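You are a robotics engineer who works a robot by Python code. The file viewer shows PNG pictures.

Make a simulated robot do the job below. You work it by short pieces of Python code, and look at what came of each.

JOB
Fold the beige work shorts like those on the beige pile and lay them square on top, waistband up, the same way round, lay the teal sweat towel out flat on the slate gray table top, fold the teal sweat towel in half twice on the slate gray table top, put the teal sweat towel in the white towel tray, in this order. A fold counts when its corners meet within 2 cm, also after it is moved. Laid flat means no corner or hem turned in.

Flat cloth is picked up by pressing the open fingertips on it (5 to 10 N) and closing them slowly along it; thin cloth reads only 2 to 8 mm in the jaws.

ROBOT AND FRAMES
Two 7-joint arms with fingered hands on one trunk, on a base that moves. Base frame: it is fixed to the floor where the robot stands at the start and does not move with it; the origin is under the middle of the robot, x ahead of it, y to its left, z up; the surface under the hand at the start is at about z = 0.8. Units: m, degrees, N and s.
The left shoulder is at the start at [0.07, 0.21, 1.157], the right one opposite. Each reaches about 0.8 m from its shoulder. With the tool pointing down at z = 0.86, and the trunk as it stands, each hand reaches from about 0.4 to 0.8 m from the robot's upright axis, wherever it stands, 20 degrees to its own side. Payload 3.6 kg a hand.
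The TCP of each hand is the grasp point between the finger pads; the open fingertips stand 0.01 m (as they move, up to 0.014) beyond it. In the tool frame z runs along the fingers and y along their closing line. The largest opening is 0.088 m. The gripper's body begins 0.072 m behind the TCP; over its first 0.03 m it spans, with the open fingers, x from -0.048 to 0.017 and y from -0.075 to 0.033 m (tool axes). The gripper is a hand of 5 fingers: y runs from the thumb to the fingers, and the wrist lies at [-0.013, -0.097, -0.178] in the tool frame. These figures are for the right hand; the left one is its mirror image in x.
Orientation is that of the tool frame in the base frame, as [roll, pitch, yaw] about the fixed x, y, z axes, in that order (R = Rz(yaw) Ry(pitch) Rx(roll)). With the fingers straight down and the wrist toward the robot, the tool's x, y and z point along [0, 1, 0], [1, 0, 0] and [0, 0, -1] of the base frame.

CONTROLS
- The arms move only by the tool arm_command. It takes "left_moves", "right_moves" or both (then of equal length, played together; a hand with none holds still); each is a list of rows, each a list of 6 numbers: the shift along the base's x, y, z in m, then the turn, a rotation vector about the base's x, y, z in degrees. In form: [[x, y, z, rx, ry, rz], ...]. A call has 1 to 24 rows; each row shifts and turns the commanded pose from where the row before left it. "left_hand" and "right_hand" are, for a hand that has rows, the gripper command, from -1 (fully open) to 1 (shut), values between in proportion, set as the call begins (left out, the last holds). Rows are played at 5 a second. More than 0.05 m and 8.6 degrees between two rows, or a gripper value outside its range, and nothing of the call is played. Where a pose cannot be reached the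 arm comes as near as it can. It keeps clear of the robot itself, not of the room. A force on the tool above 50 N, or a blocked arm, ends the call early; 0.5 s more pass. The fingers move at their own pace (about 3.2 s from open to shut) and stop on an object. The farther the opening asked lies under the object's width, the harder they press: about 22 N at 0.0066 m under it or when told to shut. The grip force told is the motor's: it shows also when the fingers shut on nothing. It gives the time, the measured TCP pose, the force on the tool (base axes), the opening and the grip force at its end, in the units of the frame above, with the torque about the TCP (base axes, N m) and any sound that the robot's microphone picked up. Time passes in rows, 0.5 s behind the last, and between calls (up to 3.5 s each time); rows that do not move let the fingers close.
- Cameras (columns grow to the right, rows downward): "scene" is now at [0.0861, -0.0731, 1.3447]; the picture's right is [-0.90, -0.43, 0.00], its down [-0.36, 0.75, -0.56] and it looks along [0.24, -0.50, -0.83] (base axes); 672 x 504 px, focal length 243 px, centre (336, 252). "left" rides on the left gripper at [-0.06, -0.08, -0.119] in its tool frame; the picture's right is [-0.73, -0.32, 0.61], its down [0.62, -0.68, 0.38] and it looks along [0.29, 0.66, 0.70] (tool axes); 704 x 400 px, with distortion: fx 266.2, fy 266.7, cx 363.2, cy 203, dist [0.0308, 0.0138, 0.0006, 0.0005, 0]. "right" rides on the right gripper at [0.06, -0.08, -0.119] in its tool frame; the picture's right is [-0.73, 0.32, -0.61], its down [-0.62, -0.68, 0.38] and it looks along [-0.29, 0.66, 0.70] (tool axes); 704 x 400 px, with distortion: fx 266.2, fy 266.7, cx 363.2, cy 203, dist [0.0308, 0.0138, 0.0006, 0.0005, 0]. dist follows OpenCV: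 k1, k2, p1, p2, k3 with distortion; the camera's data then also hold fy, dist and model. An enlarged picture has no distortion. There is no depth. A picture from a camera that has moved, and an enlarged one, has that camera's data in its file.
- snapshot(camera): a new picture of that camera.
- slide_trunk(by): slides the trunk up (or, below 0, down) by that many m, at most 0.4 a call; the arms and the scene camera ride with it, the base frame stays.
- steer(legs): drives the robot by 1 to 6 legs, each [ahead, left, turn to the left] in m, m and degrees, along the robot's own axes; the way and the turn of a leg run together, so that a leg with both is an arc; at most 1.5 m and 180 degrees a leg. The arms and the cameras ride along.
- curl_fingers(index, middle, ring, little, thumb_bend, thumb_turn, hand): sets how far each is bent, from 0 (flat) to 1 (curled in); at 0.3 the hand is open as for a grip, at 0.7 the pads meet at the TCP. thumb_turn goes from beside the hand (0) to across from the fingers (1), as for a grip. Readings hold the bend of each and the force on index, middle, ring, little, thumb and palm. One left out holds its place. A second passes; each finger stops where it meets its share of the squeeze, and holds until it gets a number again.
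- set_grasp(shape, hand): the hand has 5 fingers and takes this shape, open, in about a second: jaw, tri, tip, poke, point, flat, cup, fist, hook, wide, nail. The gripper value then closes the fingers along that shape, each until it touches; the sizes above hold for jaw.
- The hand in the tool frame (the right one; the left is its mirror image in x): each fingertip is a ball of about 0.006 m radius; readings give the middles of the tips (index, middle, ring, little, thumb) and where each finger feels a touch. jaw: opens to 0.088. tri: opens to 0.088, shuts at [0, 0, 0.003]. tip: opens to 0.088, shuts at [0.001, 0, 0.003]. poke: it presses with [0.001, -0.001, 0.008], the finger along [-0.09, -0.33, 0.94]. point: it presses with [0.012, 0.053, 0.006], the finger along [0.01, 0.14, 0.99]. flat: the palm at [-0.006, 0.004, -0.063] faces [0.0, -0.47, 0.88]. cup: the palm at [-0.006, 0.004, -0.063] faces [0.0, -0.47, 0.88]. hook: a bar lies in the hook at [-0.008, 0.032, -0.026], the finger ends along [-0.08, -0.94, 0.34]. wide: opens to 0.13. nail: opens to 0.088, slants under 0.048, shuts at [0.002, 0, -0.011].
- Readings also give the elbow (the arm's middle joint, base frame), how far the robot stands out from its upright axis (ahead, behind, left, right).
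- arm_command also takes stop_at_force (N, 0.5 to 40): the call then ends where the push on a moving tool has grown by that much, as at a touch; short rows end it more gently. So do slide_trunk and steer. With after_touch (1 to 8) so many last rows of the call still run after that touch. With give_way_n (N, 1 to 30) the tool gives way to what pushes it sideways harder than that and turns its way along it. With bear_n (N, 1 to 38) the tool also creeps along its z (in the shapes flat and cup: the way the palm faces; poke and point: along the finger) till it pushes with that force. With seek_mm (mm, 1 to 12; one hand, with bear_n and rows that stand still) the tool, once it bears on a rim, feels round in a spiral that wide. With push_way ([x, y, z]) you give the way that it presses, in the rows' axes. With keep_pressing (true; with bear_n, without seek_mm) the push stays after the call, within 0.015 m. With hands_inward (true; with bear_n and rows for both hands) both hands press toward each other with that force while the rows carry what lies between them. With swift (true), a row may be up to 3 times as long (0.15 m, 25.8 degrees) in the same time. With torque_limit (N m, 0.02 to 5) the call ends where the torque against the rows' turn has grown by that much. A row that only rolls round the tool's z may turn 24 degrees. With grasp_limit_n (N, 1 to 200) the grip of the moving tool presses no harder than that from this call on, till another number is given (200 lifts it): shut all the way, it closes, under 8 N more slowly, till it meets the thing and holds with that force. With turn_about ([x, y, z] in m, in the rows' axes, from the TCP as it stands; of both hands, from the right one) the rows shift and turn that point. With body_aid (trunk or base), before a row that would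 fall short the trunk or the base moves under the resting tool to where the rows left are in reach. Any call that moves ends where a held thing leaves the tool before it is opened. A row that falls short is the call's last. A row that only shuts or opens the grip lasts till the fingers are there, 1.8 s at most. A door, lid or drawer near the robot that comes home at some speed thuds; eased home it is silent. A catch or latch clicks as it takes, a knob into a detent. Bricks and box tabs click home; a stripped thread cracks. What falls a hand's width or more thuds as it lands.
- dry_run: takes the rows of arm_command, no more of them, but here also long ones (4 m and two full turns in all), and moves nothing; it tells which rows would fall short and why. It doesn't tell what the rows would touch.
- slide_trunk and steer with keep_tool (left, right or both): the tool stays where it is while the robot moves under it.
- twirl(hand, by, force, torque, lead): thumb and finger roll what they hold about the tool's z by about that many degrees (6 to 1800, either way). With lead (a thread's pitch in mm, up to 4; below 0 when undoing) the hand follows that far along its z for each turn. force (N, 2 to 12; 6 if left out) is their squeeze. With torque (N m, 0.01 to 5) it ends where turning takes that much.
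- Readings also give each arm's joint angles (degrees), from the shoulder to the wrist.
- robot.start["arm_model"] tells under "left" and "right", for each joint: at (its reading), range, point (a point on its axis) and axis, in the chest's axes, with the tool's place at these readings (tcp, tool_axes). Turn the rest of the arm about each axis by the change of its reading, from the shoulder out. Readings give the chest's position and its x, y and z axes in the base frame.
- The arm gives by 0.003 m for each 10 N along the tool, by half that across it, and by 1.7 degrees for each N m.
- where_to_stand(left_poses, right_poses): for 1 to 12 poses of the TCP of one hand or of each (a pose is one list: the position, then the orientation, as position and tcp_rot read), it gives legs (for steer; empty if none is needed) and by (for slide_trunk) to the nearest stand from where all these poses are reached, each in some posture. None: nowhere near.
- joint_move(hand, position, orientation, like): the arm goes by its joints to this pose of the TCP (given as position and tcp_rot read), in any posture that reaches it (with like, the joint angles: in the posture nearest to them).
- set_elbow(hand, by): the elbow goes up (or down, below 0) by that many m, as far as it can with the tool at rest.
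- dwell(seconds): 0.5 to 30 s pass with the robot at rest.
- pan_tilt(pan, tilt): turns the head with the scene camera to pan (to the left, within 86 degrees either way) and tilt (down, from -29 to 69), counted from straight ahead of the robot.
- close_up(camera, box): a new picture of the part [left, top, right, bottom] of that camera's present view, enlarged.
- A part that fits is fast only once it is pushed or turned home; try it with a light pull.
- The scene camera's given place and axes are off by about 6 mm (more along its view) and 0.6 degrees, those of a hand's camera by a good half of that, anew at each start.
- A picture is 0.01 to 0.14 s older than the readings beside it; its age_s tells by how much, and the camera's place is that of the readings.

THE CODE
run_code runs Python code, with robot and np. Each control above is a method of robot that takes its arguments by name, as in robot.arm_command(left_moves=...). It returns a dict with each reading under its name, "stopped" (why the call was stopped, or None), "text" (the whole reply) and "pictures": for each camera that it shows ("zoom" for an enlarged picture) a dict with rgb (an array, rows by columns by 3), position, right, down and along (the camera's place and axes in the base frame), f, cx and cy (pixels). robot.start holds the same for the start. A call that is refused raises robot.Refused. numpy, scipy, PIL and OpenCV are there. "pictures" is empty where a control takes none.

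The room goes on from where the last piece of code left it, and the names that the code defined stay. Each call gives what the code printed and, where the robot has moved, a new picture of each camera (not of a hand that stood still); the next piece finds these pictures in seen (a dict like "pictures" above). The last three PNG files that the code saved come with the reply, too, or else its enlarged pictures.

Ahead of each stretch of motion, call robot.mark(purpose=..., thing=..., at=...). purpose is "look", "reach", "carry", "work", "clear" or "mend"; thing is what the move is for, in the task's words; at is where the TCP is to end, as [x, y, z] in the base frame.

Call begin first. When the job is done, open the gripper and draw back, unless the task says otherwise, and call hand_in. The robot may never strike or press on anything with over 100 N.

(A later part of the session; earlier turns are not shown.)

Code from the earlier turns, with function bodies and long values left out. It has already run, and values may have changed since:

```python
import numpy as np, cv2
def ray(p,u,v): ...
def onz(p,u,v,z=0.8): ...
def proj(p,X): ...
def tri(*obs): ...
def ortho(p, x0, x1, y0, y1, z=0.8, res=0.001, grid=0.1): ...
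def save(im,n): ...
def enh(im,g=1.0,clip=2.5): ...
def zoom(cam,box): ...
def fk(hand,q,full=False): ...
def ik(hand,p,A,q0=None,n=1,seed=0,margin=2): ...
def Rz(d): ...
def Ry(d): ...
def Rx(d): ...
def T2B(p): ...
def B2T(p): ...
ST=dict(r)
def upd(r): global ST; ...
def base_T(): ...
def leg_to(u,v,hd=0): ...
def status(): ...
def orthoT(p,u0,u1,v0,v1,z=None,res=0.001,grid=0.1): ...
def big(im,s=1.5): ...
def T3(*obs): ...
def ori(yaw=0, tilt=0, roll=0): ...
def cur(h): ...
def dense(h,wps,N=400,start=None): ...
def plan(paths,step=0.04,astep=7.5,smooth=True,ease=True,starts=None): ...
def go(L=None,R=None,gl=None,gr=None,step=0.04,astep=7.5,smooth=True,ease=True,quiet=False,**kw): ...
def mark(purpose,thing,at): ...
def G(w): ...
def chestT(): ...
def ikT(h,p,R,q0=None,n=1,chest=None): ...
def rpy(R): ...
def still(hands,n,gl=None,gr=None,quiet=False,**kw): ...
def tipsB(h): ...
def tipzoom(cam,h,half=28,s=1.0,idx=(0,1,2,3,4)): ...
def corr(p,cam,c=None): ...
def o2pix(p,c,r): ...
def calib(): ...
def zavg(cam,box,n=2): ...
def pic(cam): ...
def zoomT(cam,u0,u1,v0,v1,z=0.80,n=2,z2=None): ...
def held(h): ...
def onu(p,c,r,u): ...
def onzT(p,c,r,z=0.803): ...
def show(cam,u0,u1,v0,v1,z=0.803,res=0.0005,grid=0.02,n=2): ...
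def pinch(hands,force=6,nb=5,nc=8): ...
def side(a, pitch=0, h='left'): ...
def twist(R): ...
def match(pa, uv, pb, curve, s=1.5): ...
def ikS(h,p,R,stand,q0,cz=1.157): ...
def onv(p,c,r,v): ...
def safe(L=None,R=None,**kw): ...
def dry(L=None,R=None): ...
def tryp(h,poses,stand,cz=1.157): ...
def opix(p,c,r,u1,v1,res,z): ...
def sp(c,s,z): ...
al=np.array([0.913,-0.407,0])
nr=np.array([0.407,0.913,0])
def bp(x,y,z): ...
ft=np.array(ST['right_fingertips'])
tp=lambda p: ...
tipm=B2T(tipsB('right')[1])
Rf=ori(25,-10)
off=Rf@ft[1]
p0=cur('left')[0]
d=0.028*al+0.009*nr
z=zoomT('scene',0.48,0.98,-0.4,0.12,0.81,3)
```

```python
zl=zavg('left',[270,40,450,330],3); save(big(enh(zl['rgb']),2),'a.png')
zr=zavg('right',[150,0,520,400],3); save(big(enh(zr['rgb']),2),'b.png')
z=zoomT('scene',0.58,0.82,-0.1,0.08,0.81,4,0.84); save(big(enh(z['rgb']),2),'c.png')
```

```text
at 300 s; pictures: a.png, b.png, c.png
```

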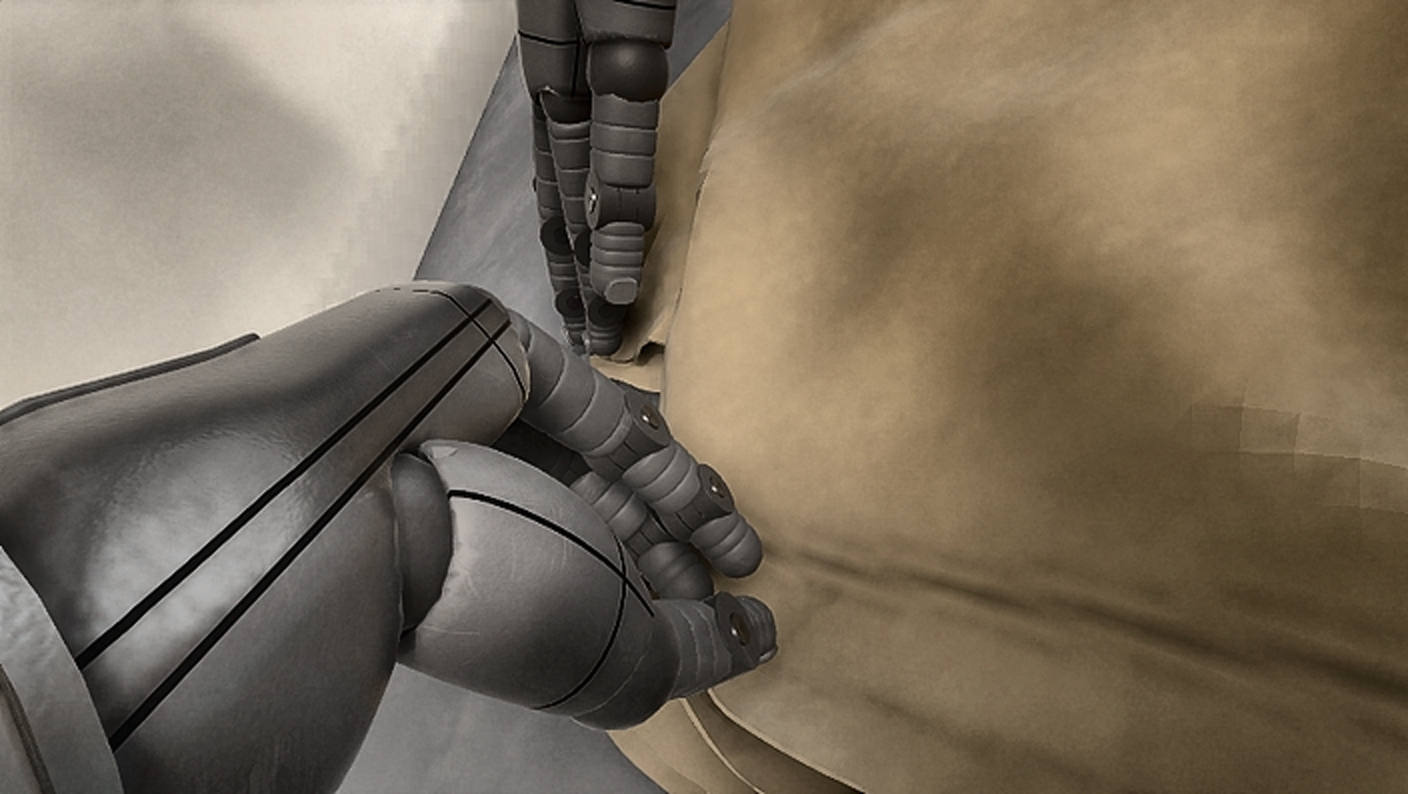

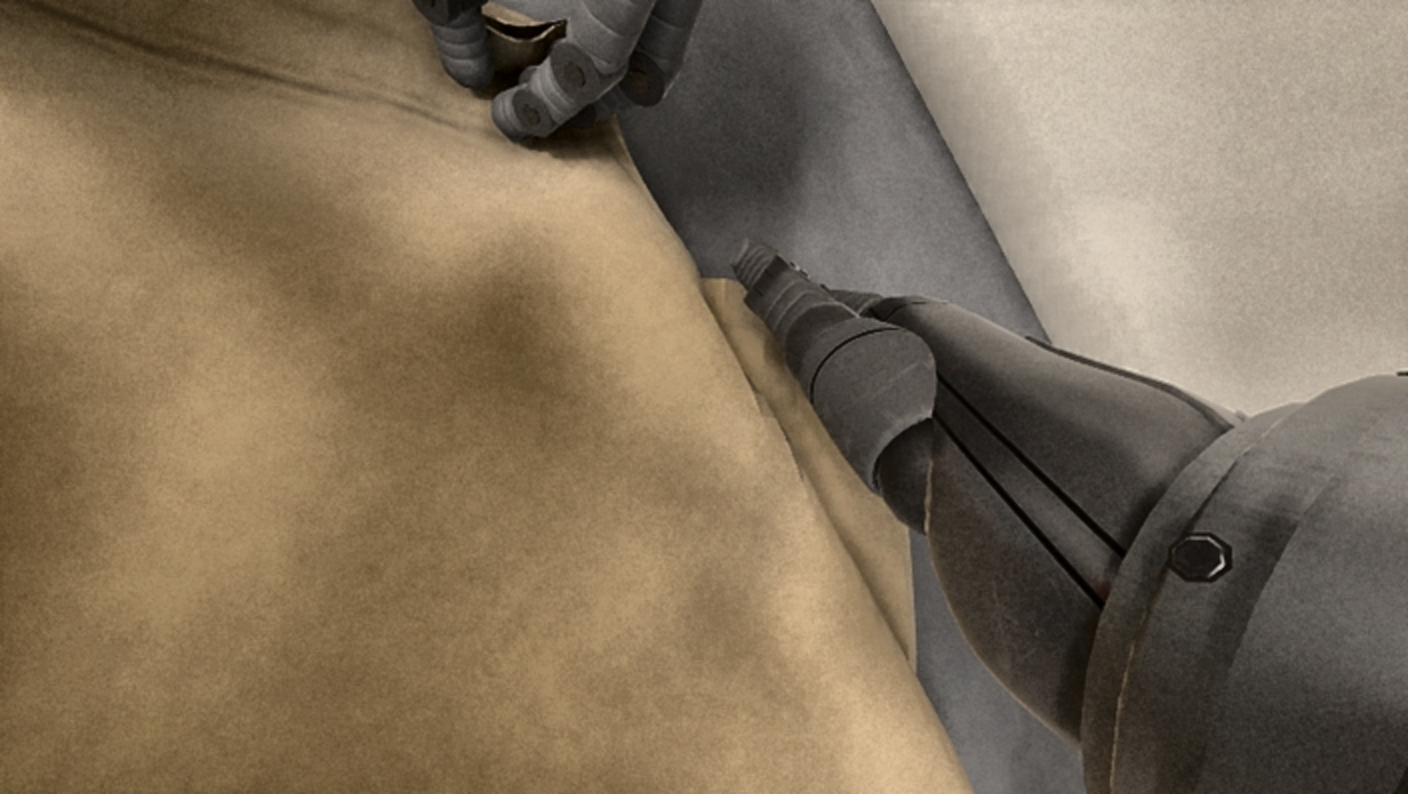

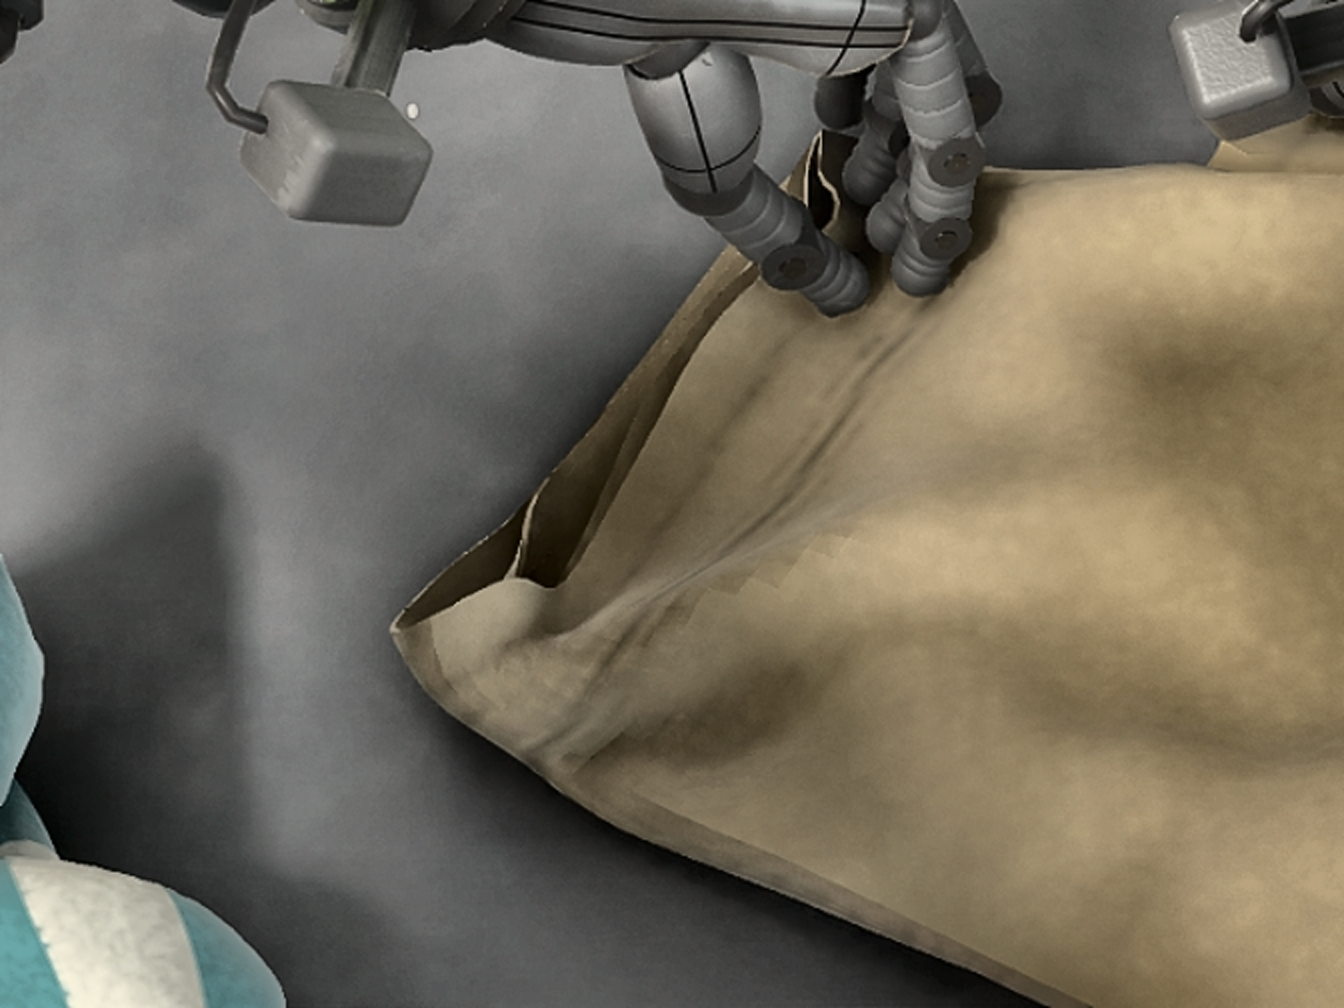

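```python
save(big(robot.start['pictures']['scene']['rgb'],2),'a.png')
F0=np.array([0.535,-0.157,0]); al=np.array([0.882,-0.471,0]); nr=np.array([0.471,0.882,0])
gL=np.array(bp(0.04,0.012,0.82)); gR=np.array(bp(0.238,0.012,0.82)); print(gL,gR)
for st in [(0.10,-0.55,45),(0.08,-0.6,45),(0.1,-0.6,40),(0.1,-0.5,35),(0.1,-0.65,50),(0.12,-0.6,45)]:
    print(st,'L',tryp('left',[(gL+[0,0,0.06],ori(62,8)),(gL,ori(62,8)),(gL+[0.07,0.1,0.28],ori(62,20))],st),'| R',tryp('right',[(gR+[0,0,0.06],ori(62,8)),(gR,ori(62,8)),(gR+[0.07,0.1,0.28],ori(62,20))],st))
for st in [(-0.05,-0.62,0),(-0.07,-0.6,-5),(-0.08,-0.55,-10),(-0.03,-0.5,-15)]:
    ps=lambda v:[([0.69,v,1.13],ori(0,25)),([0.66,v,1.09],ori(0,25)),([0.55,v,0.97],ori(0,30)),([0.42,v,0.86],ori(0,35))]
    print(st,'L',tryp('left',ps(-0.575),st),'| R',tryp('right',ps(-0.773),st))
```

```text
[ 0.5759 -0.1653  0.82  ] [ 0.7506 -0.2585  0.82  ]
(0.1, -0.55, 45) L 0.0(j4 67 j6 -62) 0.0(j4 60 j6 -59) 0.0(j4 30 j6 -68) | R 0.0(j4 75 j6 -42) 0.0(j4 69 j6 -35) 0.0(j4 35 j6 -49)
(0.08, -0.6, 45) L 0.0(j4 54 j6 -57) 0.0(j4 45 j6 -53) 1.9(j4 11 j6 -56) | R 0.0(j4 57 j6 -42) 0.0(j4 48 j6 -35) 2.6(j4 11 j6 -40)
(0.1, -0.6, 40) L 0.0(j4 70 j6 -56) 0.0(j4 64 j6 -53) 0.0(j4 34 j6 -66) | R 0.0(j4 56 j6 -43) 0.0(j4 47 j6 -36) 2.8(j4 11 j6 -39)
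(0.1, -0.5, 35) L 0.0(j4 82 j6 -77) 0.0(j4 76 j6 -73) 0.0(j4 61 j6 -76) | R 0.0(j4 72 j6 -43) 0.0(j4 66 j6 -36) 0.0(j4 28 j6 -49)
(0.1, -0.65, 50) L 0.0(j4 45 j6 -49) 0.0(j4 34 j6 -47) 3.5(j4 11 j6 -50) | R 0.0(j4 57 j6 -41) 0.0(j4 49 j6 -34) 2.7(j4 11 j6 -38)
(0.12, -0.6, 45) L 0.0(j4 70 j6 -58) 0.0(j4 64 j6 -55) 0.0(j4 33 j6 -66) | R 0.0(j4 70 j6 -43) 0.0(j4 63 j6 -35) 0.2(j4 11 j6 -45)
(-0.05, -0.62, 0) L 8.1(j4 4 j6 45) 10.1(j4 4 j6 48) 18.8(j4 4 j6 52) 27.8(j4 4 j6 49) | R 0.0(j4 71 j6 -64) 0.0(j4 83 j6 -66) 0.0(j4 114 j6 -68) 0.0(j4 129 j6 -74)
(-0.07, -0.6, -5) L 8.2(j4 4 j6 44) 10.1(j4 4 j6 46) 18.6(j4 4 j6 50) 27.5(j4 4 j6 47) | R 0.0(j4 55 j6 -57) 0.0(j4 70 j6 -60) 0.0(j4 105 j6 -61) 0.0(j4 123 j6 -66)
(-0.08, -0.55, -10) L 9.0(j4 4 j6 42) 10.7(j4 4 j6 45) 18.7(j4 4 j6 48) 27.3(j4 4 j6 42) | R 0.0(j4 38 j6 -48) 0.0(j4 58 j6 -51) 0.0(j4 98 j6 -53) 0.0(j4 118 j6 -55)
(-0.03, -0.5, -15) L 12.9(j4 66 j6 3) 0.0(j4 85 j6 -49) 0.0(j4 110 j6 -72) 4.7(j4 118 j6 -78) | R 0.0(j4 55 j6 -54) 0.0(j4 70 j6 -55) 0.0(j4 105 j6 -51) 0.0(j4 122 j6 -47)
at 300 s; pictures: a.png
```

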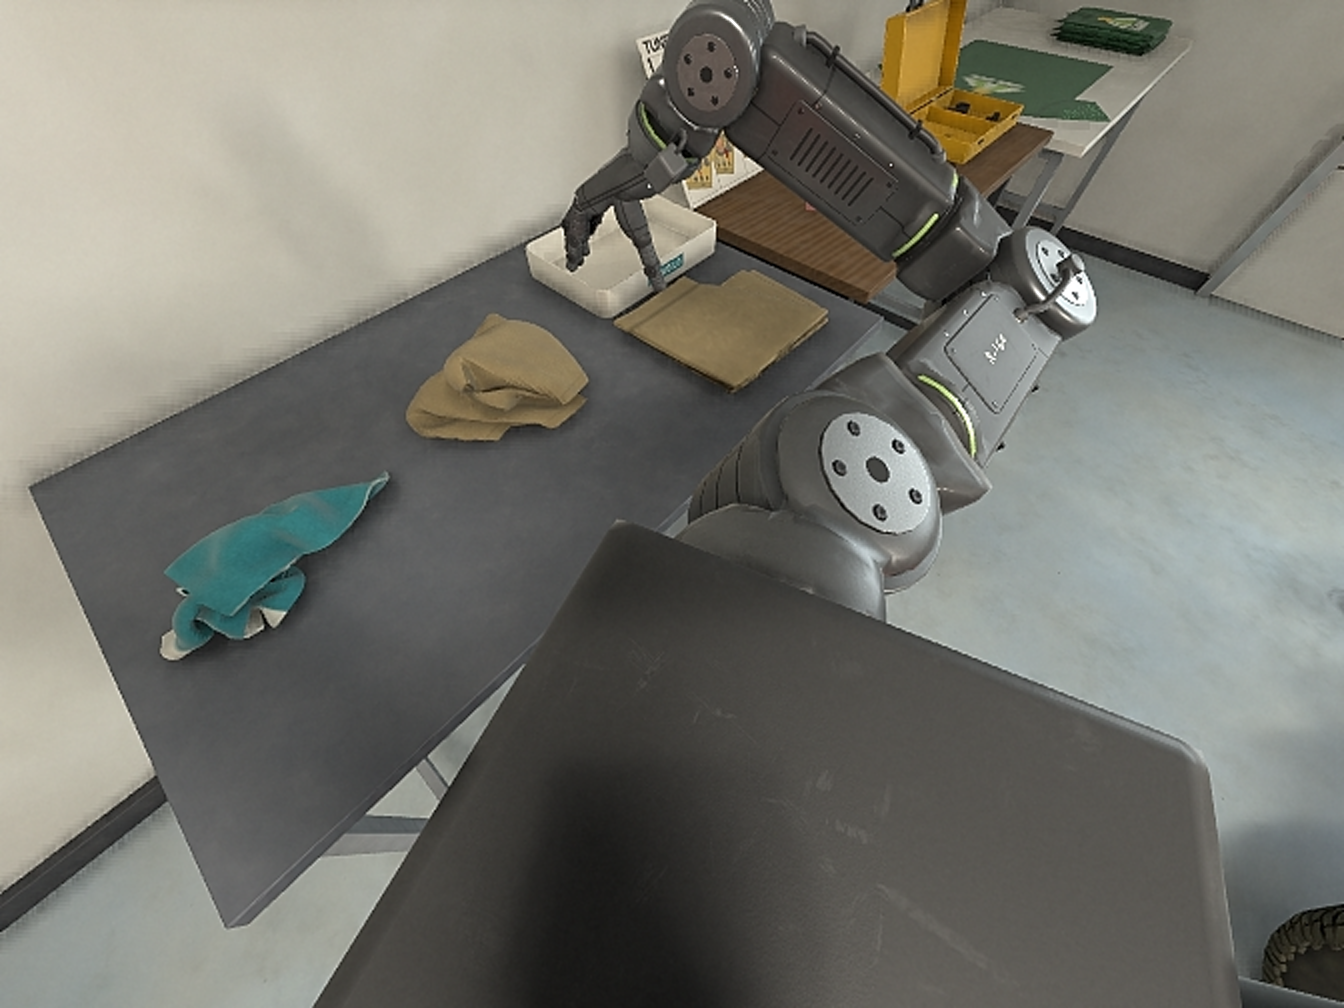

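```python
def xf(p,yaw,frm,to):
    # pose given for base 'frm' -> the same pose relative to the robot for base 'to'
    dh=to[2]-frm[2]; q=Rz(dh)@(np.array(p,float)-[frm[0],frm[1],0])+[to[0],to[1],0]
    return list(q),yaw+dh
SA=(0.11,-0.52,40); bc=tuple(base_T())
gL=np.array(bp(0.04,0.0165,0.82)); gR=np.array(bp(0.238,0.0165,0.82))
qL,yL=xf(gL-0.03*nr+[0,0,0.09],57,SA,bc); qR,yR=xf(gR-0.03*nr+[0,0,0.09],67,SA,bc); print(qL,yL,qR,yR)
pl0,Rl0=cur('left'); pr0,Rr0=cur('right')
Lw=[list(pl0+[-0.003,0,0.03]),([0.74,-0.06,0.915],ori(-40,8)),(qL,ori(yL,12))]
Rw=[list(pr0+[-0.002,0,0.03]),([0.76,-0.25,0.90],ori(27,0)),(qR,ori(yR,12))]
dry(Lw,Rw)
```

```text
[np.float64(0.6824098927629894), np.float64(-0.22640114736982103), np.float64(0.9099999999999999)] 18.94367192820181 [np.float64(0.7624315942885787), np.float64(-0.4074848692913386), np.float64(0.9099999999999999)] 28.94367192820181
left hand would fall short: row 6, 7, 8, 9, 10, 11 (row 6: joint 6, 7 at its end (1 is at the shoulder); short by 0.021 m and 8.0 degrees; the last pose is in reach with the trunk moved by 0.1 m; with body_aid the robot looks for a place from which the rows are in reach)
at 300 s; pictures: scene
```

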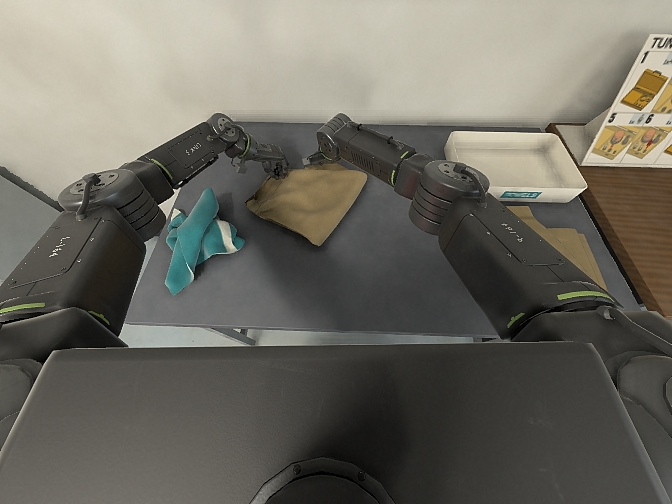

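```python
am=robot.start['arm_model']
print([j['range'] for j in am['left']['joints']] if 'joints' in am['left'] else am['left'])
for seed in [ST['left_joint angles'],[70,0,-85,60,-40,-45,-30],[70,20,-85,70,40,-45,-20],[70,30,-85,70,-100,-45,150]]:
    e,q,el=ikS('left',np.array(qL),ori(yL,12),bc,np.array(seed,float),1.157); print(round(e,2),np.round(q),np.round(el,2))
```

```text
{'at': [125.44, 11.08, -110.69, 85.29, 90.2, -68.92, 74.58], 'range': [[-66.0, 170.0], [-23.0, 147.0], [-147.0, 147.0], [2.0, 144.0], [-164.0, 164.0], [-81.0, 81.0], [-172.0, 172.0]], 'point': [[0.0678, 0.1443, 0.0], [0.0678, 0.2123, -0.0001], [0.1413, 0.23, 0.0524], [0.323, 0.2448, 0.1696], [0.3841, 0.1688, 0.1741], [0.4665, -0.0093, 0.1475], [0.4997, -0.0095, 0.1037]], 'axis': [[0.0, -1.0, 0.0017], [-0.5814, 0.0014, 0.8136], [-0.7984, -0.1931, -0.5703], [0.4887, 0.3454, -0.8012], [-0.416, 0.8994, 0.1339], [-0.7686, -0.2691, -0.5804], [-0.6031, 0.0022, 0.7977]], 'slides': [False, False, False, False, False, False, False], 'tcp': [0.5637, -0.0225, -0.0301], 'tool_axes': [[-0.0013, 1.0, -0.0037], [1.0, 0.0013, 0.0016], [0.0016, -0.0037, -1.0]]}
0.0 [ 108.   -4. -129.   89.   60.  -71.  123.] [ 0.48 -0.03  1.23]
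2.7 [ 22. -21. -29.  93. -41. -79.  39.] [ 0.32 -0.11  0.91]
0.0 [ 100.    1. -119.   89.   52.  -79.  118.] [ 0.49 -0.    1.2 ]
0.0 [ 100.    1. -119.   89.   52.  -79.  118.] [ 0.49 -0.    1.2 ]
at 300 s; pictures: none, as the robot has not moved
```

```python
res=[]
for v in(-0.48,-0.52,-0.56,-0.60,-0.64):
  for hd in(35,45,55,65):
    st=(0.115,v,hd); row=[]
    for h,g,yw,seed in(('left',gL,54,[85,20,-100,70,45,-50,110]),('right',gR,64,[75,20,-85,70,50,-40,40])):
        q=np.array(seed,float); o=[]
        for p,t in((g+[0,0,0.08]-0.02*nr,12),(g,12),(g+[0,0,0.30]-0.02*nr,25)):
            e,q,el=ikS(h,p,ori(yw,t),st,q,1.157); o.append('%.1f/%d/%d/%d'%(e,q[1],q[3],q[5]))
        row.append(' '.join(o))
    print(st,'L',row[0],'| R',row[1])
```

```text
(0.115, -0.48, 35) L 0.0/2/95/-78 0.0/0/85/-73 0.0/1/101/-78 | R 0.0/49/87/-34 0.0/41/74/-24 0.0/54/96/-45
(0.115, -0.48, 45) L 0.0/-7/85/-78 0.0/-9/74/-71 0.0/-7/91/-78 | R 0.0/64/96/-36 0.0/56/84/-27 0.0/70/104/-49
(0.115, -0.48, 55) L 0.0/-17/74/-78 0.0/-20/61/-69 0.0/-16/81/-78 | R 0.0/82/104/-27 0.0/73/92/-18 0.0/89/110/-44
(0.115, -0.48, 65) L 2.1/-20/71/-78 2.7/-20/61/-69 1.8/-20/78/-78 | R 0.0/98/109/-21 0.0/88/98/-12 0.0/108/115/-37
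(0.115, -0.52, 35) L 0.0/9/95/-78 0.0/7/85/-72 0.0/7/101/-78 | R 0.0/42/81/-35 0.0/34/67/-25 0.0/47/90/-46
(0.115, -0.52, 45) L 0.0/0/84/-78 0.0/-3/73/-71 0.0/-1/91/-78 | R 0.0/58/91/-33 0.0/51/78/-24 0.0/64/100/-47
(0.115, -0.52, 55) L 0.0/-12/72/-76 0.0/-15/59/-67 0.0/-11/81/-78 | R 0.0/75/99/-30 0.0/67/87/-21 0.0/81/107/-46
(0.115, -0.52, 65) L 1.1/-20/65/-76 2.1/-20/55/-64 0.5/-20/72/-78 | R 0.0/91/105/-25 0.0/82/94/-16 0.0/99/112/-42
(0.115, -0.56, 35) L 0.0/16/94/-78 0.0/13/83/-71 0.0/13/101/-78 | R 0.0/34/73/-35 0.0/25/57/-26 0.0/39/84/-47
(0.115, -0.56, 45) L 0.0/4/83/-77 0.0/1/70/-68 0.0/4/90/-78 | R 0.0/51/85/-34 0.0/43/71/-25 0.0/56/94/-48
(0.115, -0.56, 55) L 0.0/-7/70/-77 0.0/-11/55/-65 0.0/-6/79/-78 | R 0.0/68/94/-33 0.0/60/82/-24 0.0/74/102/-48
(0.115, -0.56, 65) L 0.5/-20/58/-71 1.8/-20/49/-59 0.0/-19/67/-78 | R 0.0/85/101/-28 0.0/75/89/-19 0.0/91/108/-45
(0.115, -0.6, 35) L 0.0/21/91/-75 0.0/17/80/-67 0.0/20/99/-78 | R 0.0/26/64/-36 0.0/16/44/-27 0.0/31/76/-48
(0.115, -0.6, 45) L 0.0/8/80/-74 0.0/4/67/-64 0.0/9/88/-78 | R 0.0/44/77/-36 0.0/35/62/-26 0.0/49/88/-49
(0.115, -0.6, 55) L 0.0/-5/66/-70 0.0/-11/50/-59 0.0/-3/77/-78 | R 0.0/61/88/-35 0.0/53/74/-25 0.0/66/97/-49
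(0.115, -0.6, 65) L 0.1/-20/51/-65 1.9/-20/42/-53 0.0/-17/63/-78 | R 0.0/78/96/-31 0.0/69/83/-21 0.0/84/104/-47
(0.115, -0.64, 35) L 0.0/24/88/-70 0.0/20/76/-61 0.0/26/97/-78 | R 0.0/17/51/-36 0.0/-2/11/-28 0.0/23/66/-48
(0.115, -0.64, 45) L 0.0/10/76/-67 0.0/5/61/-58 0.0/13/85/-78 | R 0.0/36/68/-36 0.0/26/50/-26 0.0/41/80/-50
(0.115, -0.64, 55) L 0.0/-4/61/-64 0.0/-11/42/-52 0.0/0/73/-77 | R 0.0/54/80/-35 0.0/45/65/-25 0.0/58/90/-50
(0.115, -0.64, 65) L 0.2/-20/43/-59 2.3/-20/35/-46 0.0/-19/58/-77 | R 0.0/71/89/-33 0.0/62/76/-23 0.0/76/98/-49
at 300 s; pictures: none, as the robot has not moved
```

```python
SA=(0.112,-0.60,43); bc=tuple(base_T())
qL,yL=xf(gL-0.01*nr+[0,0,0.085],54,SA,bc); qR,yR=xf(gR-0.01*nr+[0,0,0.085],64,SA,bc); print(np.round(qL,3),yL,np.round(qR,3),yR)
print(robot.start.get('stands out'))
e,q0_,_=ikS('left',pl0+[-0.003,0,0.04],Rl0,bc,np.array(ST['left_joint angles'],float),1.155)
e,q1_,_=ikS('left',np.array(qL),ori(yL,12),bc,np.array([85,20,-100,70,45,-50,110.]),1.155); print(e,np.round(q0_),np.round(q1_))
def fkT(h,q,st=None,cz=1.155):
    st=st or tuple(base_T()); r=fk(h,q); C_=Rz(st[2]); return np.array([st[0],st[1],cz])+C_@r[0],C_@r[1]
wl=[fkT('left',q0_+(q1_-q0_)*s) for s in np.linspace(0,1,7)]
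for p,R in wl: print(np.round(p,3),np.round(R[:,2],2))
Lw=[(list(p),R) for p,R in wl]
Rw=[(list(pr0+[-0.002,0,0.04]),Rr0)]+[(list((pr0+[0,0,0.06])*(1-s)+np.array(qR)*s),ori(25+(yR-25)*s,-10+22*s)) for s in np.linspace(0,1,7)[1:]]
dry(Lw,Rw)
```

```text
[ 0.75  -0.187  0.905] 12.943671928201809 [ 0.821 -0.372  0.905] 22.94367192820181
[0.63, 0.27, 0.31, 0.56]
8.457622383177836e-05 [ 75.  29. -85.  49. -65.  52. 124.] [  86.   11. -103.   80.   38.  -74.   95.]
[ 0.773 -0.028  0.856] [ 0.03 -0.06 -1.  ]
[ 0.814 -0.119  0.914] [ 0.27 -0.32 -0.91]
[ 0.84  -0.176  0.968] [ 0.44 -0.46 -0.77]
[ 0.854 -0.203  0.995] [ 0.54 -0.46 -0.7 ]
[ 0.85  -0.209  0.985] [ 0.56 -0.36 -0.75]
[ 0.817 -0.204  0.948] [ 0.45 -0.18 -0.87]
[ 0.75  -0.187  0.905] [ 0.2   0.05 -0.98]
every row is in reach
at 300 s; pictures: scene
```

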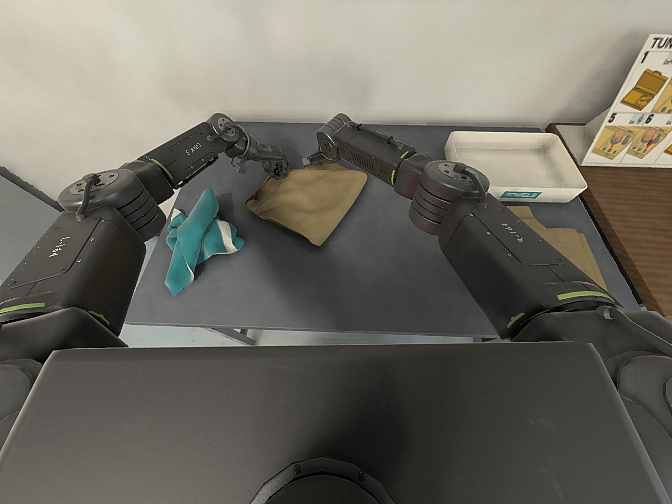

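```python
ps=[(0.773,-0.028,0.856),(0.78,-0.06,0.90),(0.79,-0.105,0.935),(0.795,-0.14,0.95),(0.795,-0.168,0.945),(0.777,-0.182,0.925),tuple(qL)]
Lw=[(list(p),R) for p,(_,R) in zip(ps,wl)]
ss=[0,0.4,0.7,0.88,0.96,0.99,1]
Rw=[(list(pr0+[-0.002,0,0.04]),Rr0)]+[(list((pr0+[0,0,0.09])*(1-s)+np.array(qR)*s),ori(25+(yR-25)*s,-10+22*s)) for s in ss[1:]]
mark('clear','beige work shorts',qL)
safe(Lw,Rw,gl=G(0.045))
z=zoomT('scene',0.48,0.98,-0.4,0.12,0.81,3)
save(orthoT(z,0.48,0.98,-0.4,0.12,0.818,0.0005,0.05),'a.png')
```

```text
every row is in reach
["left joints allow a turn about the tool's z of: [60.0, -60.0]", "right joints allow a turn about the tool's z of: [110.0, -60.0]"]
t 304.8 base T [ 0.12  -0.208  1.944] chest z 1.1552 stopped None
  left T [ 0.7518 -0.1864  0.904 ] rot [168.0, 0.1, 86.4] F [-0.2, 0.0, 0.0] w 0.0455 g 0.0 ff [0.0, 0.1, 0.0, 0.0, 0.0, 0.0] q [96.7, 8.1, -117.6, 81.9, 47.1, -67.1, 104.3]
  right T [ 0.8189 -0.3739  0.9029] rot [169.0, -0.1, 96.4] F [1.6, 0.5, 0.3] w 0.0 g 0.0 ff [0.0, 0.0, 0.1, 0.1, 0.0, 0.1] q [71.3, 39.2, -76.1, 73.9, 61.9, -41.1, 18.6]
at 305 s; pictures: scene, right, left, a.png
```

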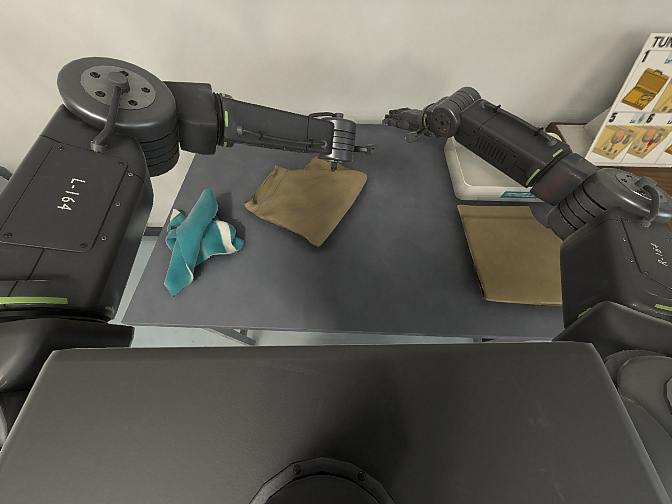

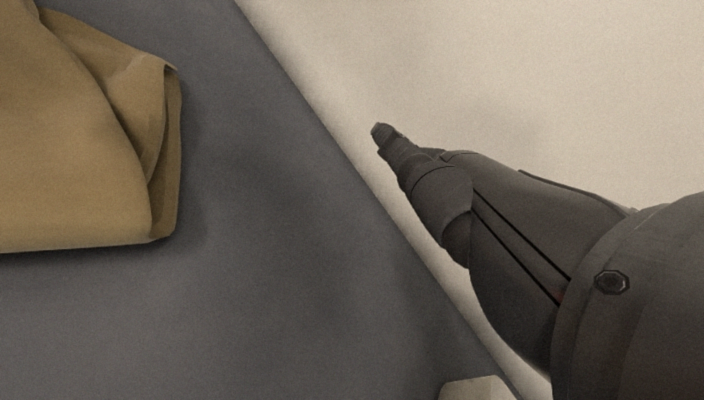

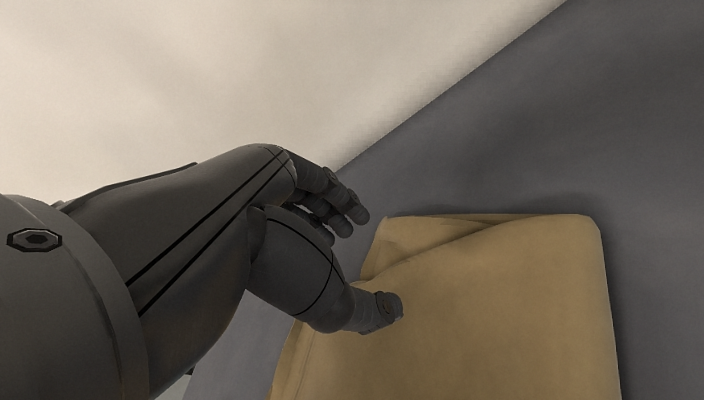

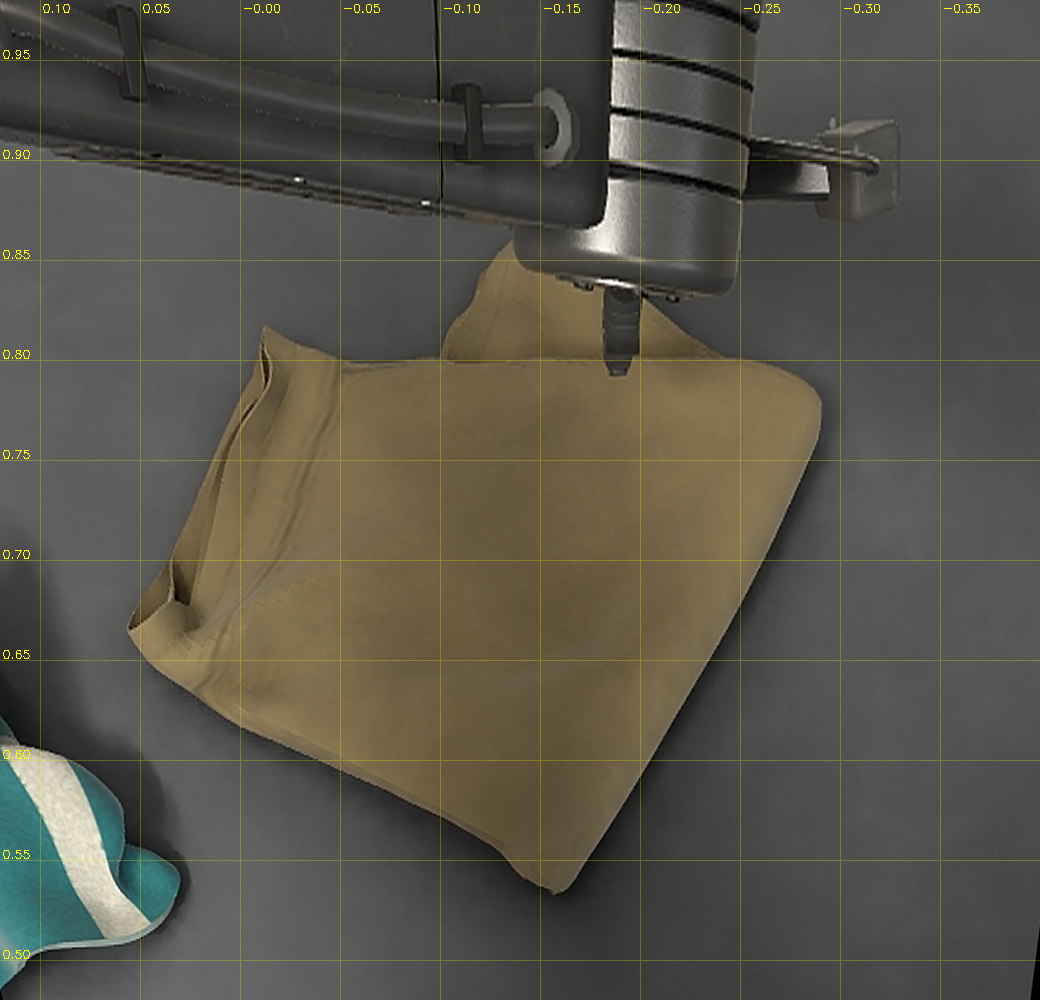

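```python
zr=zavg('right',[0,0,300,270],4); save(big(enh(zr['rgb']),2),'a.png')
zl=zavg('left',[330,170,640,330],4); save(big(enh(zl['rgb']),2),'b.png')
o1=orthoT(zl,0.72,0.92,-0.32,-0.08,0.812,0.0004,0.02); o2=orthoT(zr,0.72,0.92,-0.32,-0.08,0.812,0.0004,0.02)
save(np.hstack([enh(np.array(o1)),enh(np.array(o2))]),'c.png')
```

```text
at 305 s; pictures: a.png, b.png, c.png
```

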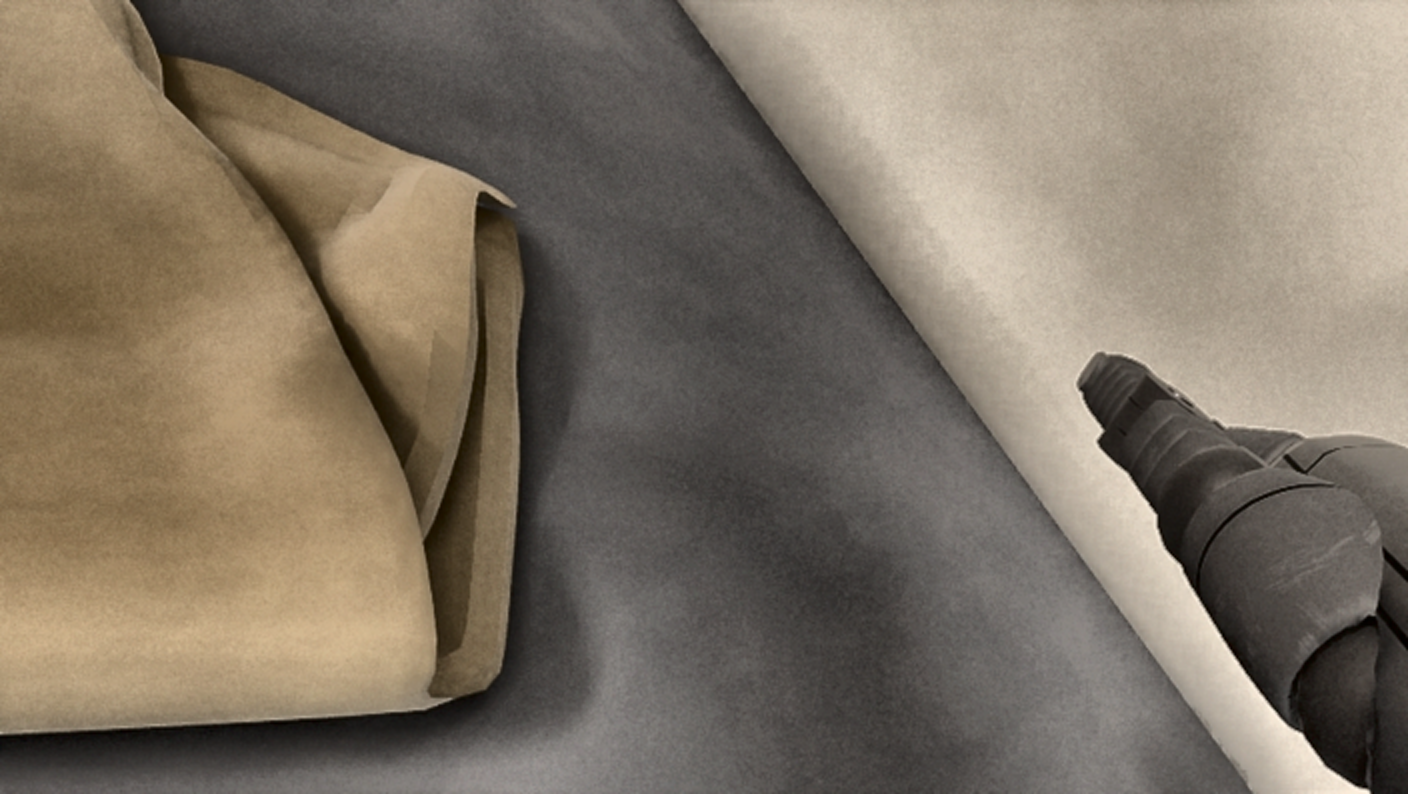

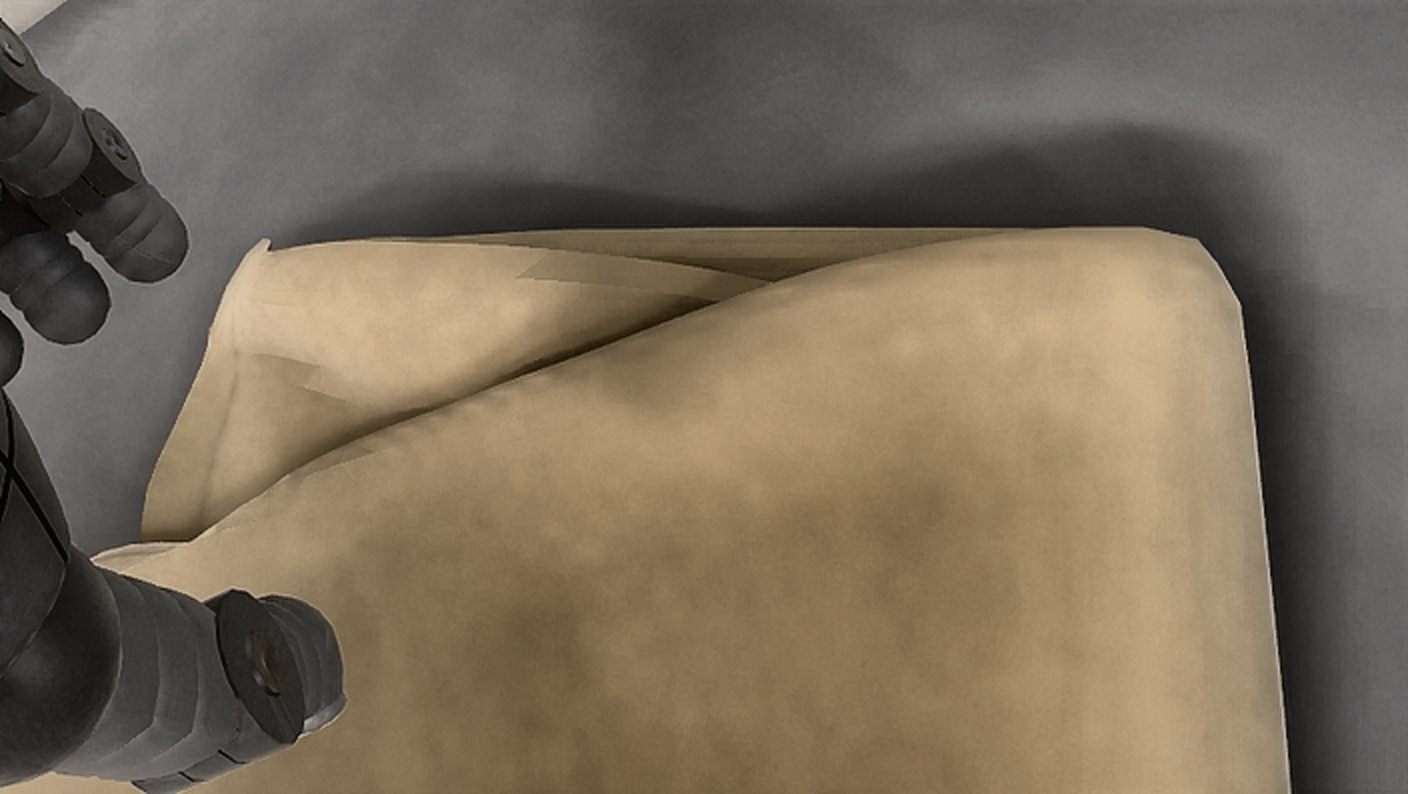

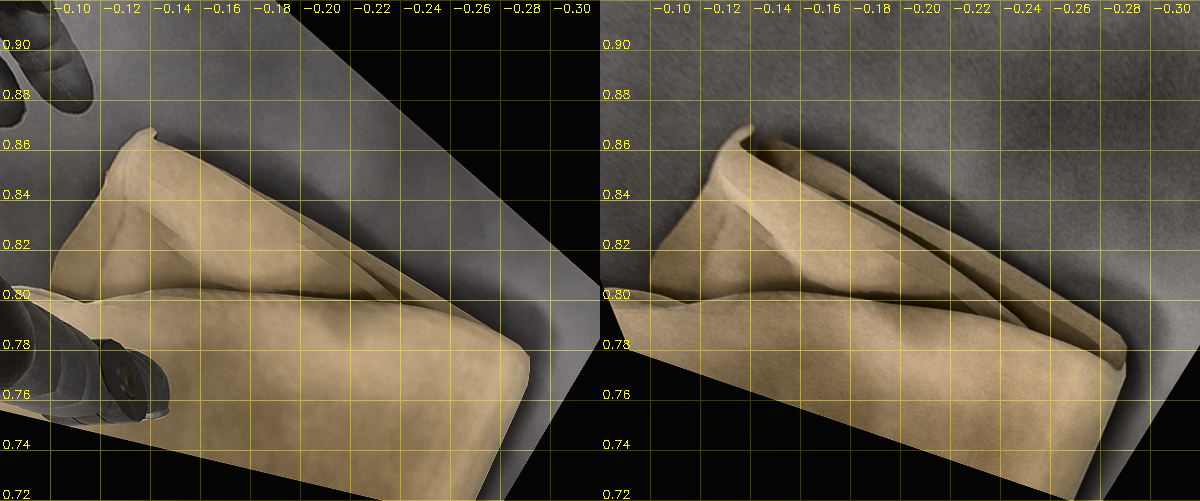

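```python
print(leg_to(*SA))
print([k for k in ST.keys()])
```

```text
[-0.16072828710785145, -0.36671467730483465, 41.05632807179819]
['stopped', 'text', 't', 'left_position', 'left_tcp_rot', 'left_contact_force', 'left_torque', 'left_gripper_width', 'left_grasp_force', 'left_shape', 'left_bend', 'left_finger forces', 'left_fingertips', 'left_joint angles', 'left_elbow', 'right_position', 'right_tcp_rot', 'right_contact_force', 'right_torque', 'right_gripper_width', 'right_grasp_force', 'right_shape', 'right_bend', 'right_finger forces', 'right_fingertips', 'right_joint angles', 'right_elbow', 'trunk travel left (down, up)', 'robot x, y, heading', 'stands out', 'chest position', 'chest axes', 'head pan, tilt', 'pictures', "left joints allow a turn about the tool's z of", "right joints allow a turn about the tool's z of", 'left_mean force', 'right_mean force', 'right_touch', 'left_touch', 'right hand out of reach, approached as far as the arm can', 'right_still pressing with', 'stopped in row 1 (left hand)']
at 305 s; pictures: none, as the robot has not moved
```

```python
mark('reach','beige work shorts',list(gL+[0,0,0.085]))
upd(robot.set_grasp(shape='jaw',hand='right'))
r=upd(robot.steer(legs=[leg_to(*SA)])); print(r['stopped']); status()
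z=zoomT('scene',0.48,0.98,-0.4,0.12,0.81,3)
save(orthoT(z,0.48,0.98,-0.4,0.12,0.818,0.0005,0.05),'a.png')
```

```text
None
t 308.6 base T [ 0.11  -0.599 43.044] chest z 1.1552 stopped None
  left T [ 0.5719 -0.1626  0.9029] rot [168.0, 0.2, 127.5] F [-0.1, -0.2, 0.2] w 0.0455 g 0.2 ff [0.0, 0.1, 0.0, 0.0, 0.1, 0.0] q [96.6, 8.2, -117.6, 81.8, 47.0, -67.0, 104.3]
  right T [ 0.7456 -0.2596  0.9026] rot [169.1, 0.0, 137.5] F [0.1, 1.6, 0.4] w 0.081 g 0.0 ff [0.0, 0.1, 0.0, 0.0, 0.0, 0.0] q [71.3, 39.1, -76.1, 73.8, 61.8, -41.1, 18.6]
at 311 s; pictures: scene, right, left, a.png
```

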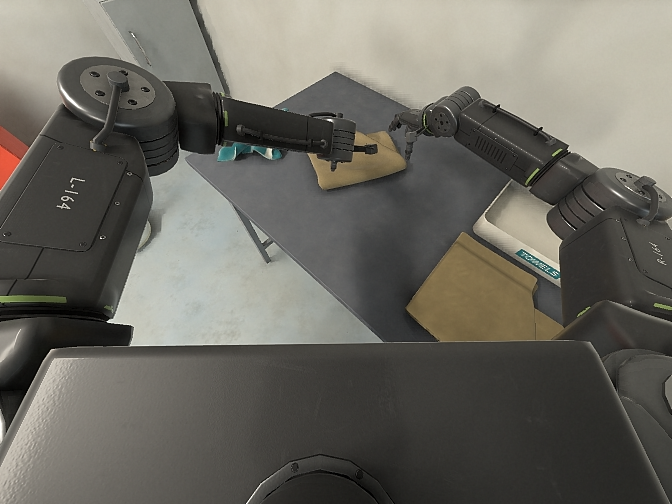

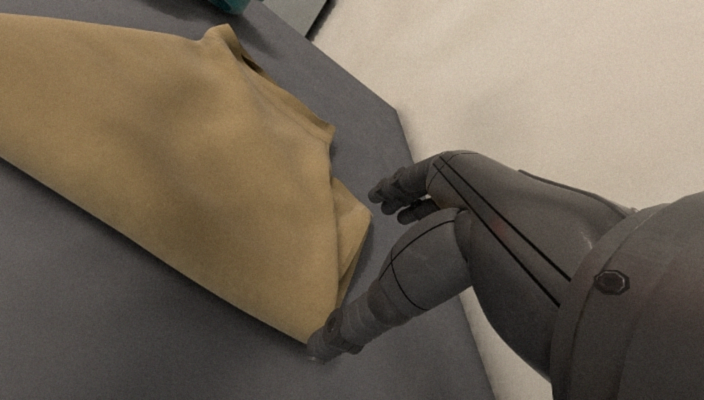

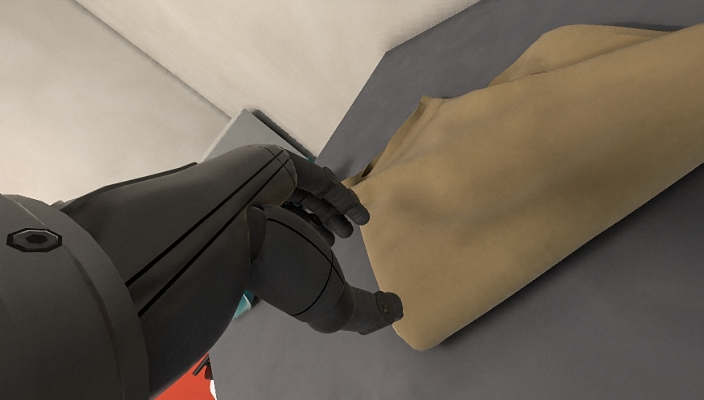

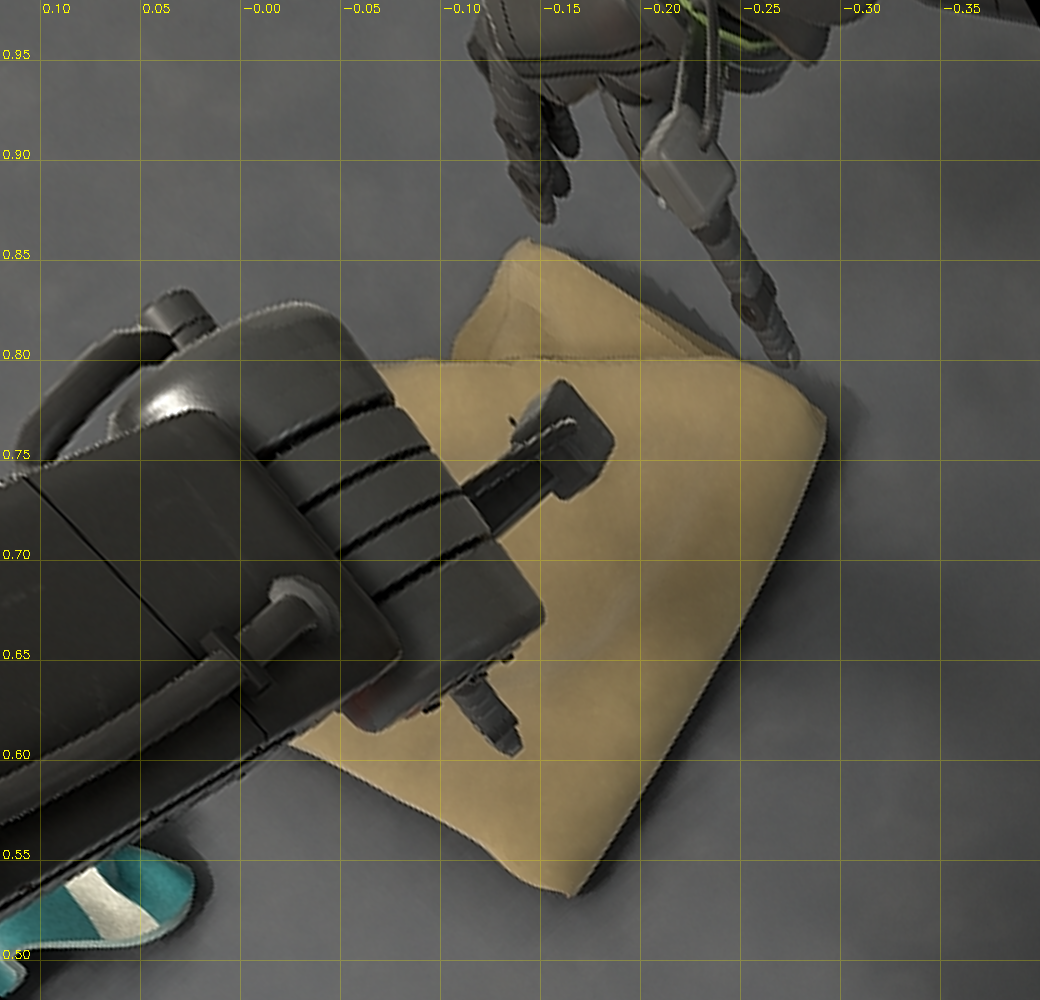

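```python
pl=pic('left'); pr=pic('right')
o1=orthoT(pl,0.50,0.82,-0.34,-0.10,0.81,0.0004,0.02); o2=orthoT(pr,0.50,0.82,-0.34,-0.10,0.81,0.0004,0.02)
save(np.hstack([enh(np.array(o1)),enh(np.array(o2))]),'c.png')
```

```text
at 313 s; pictures: c.png
```

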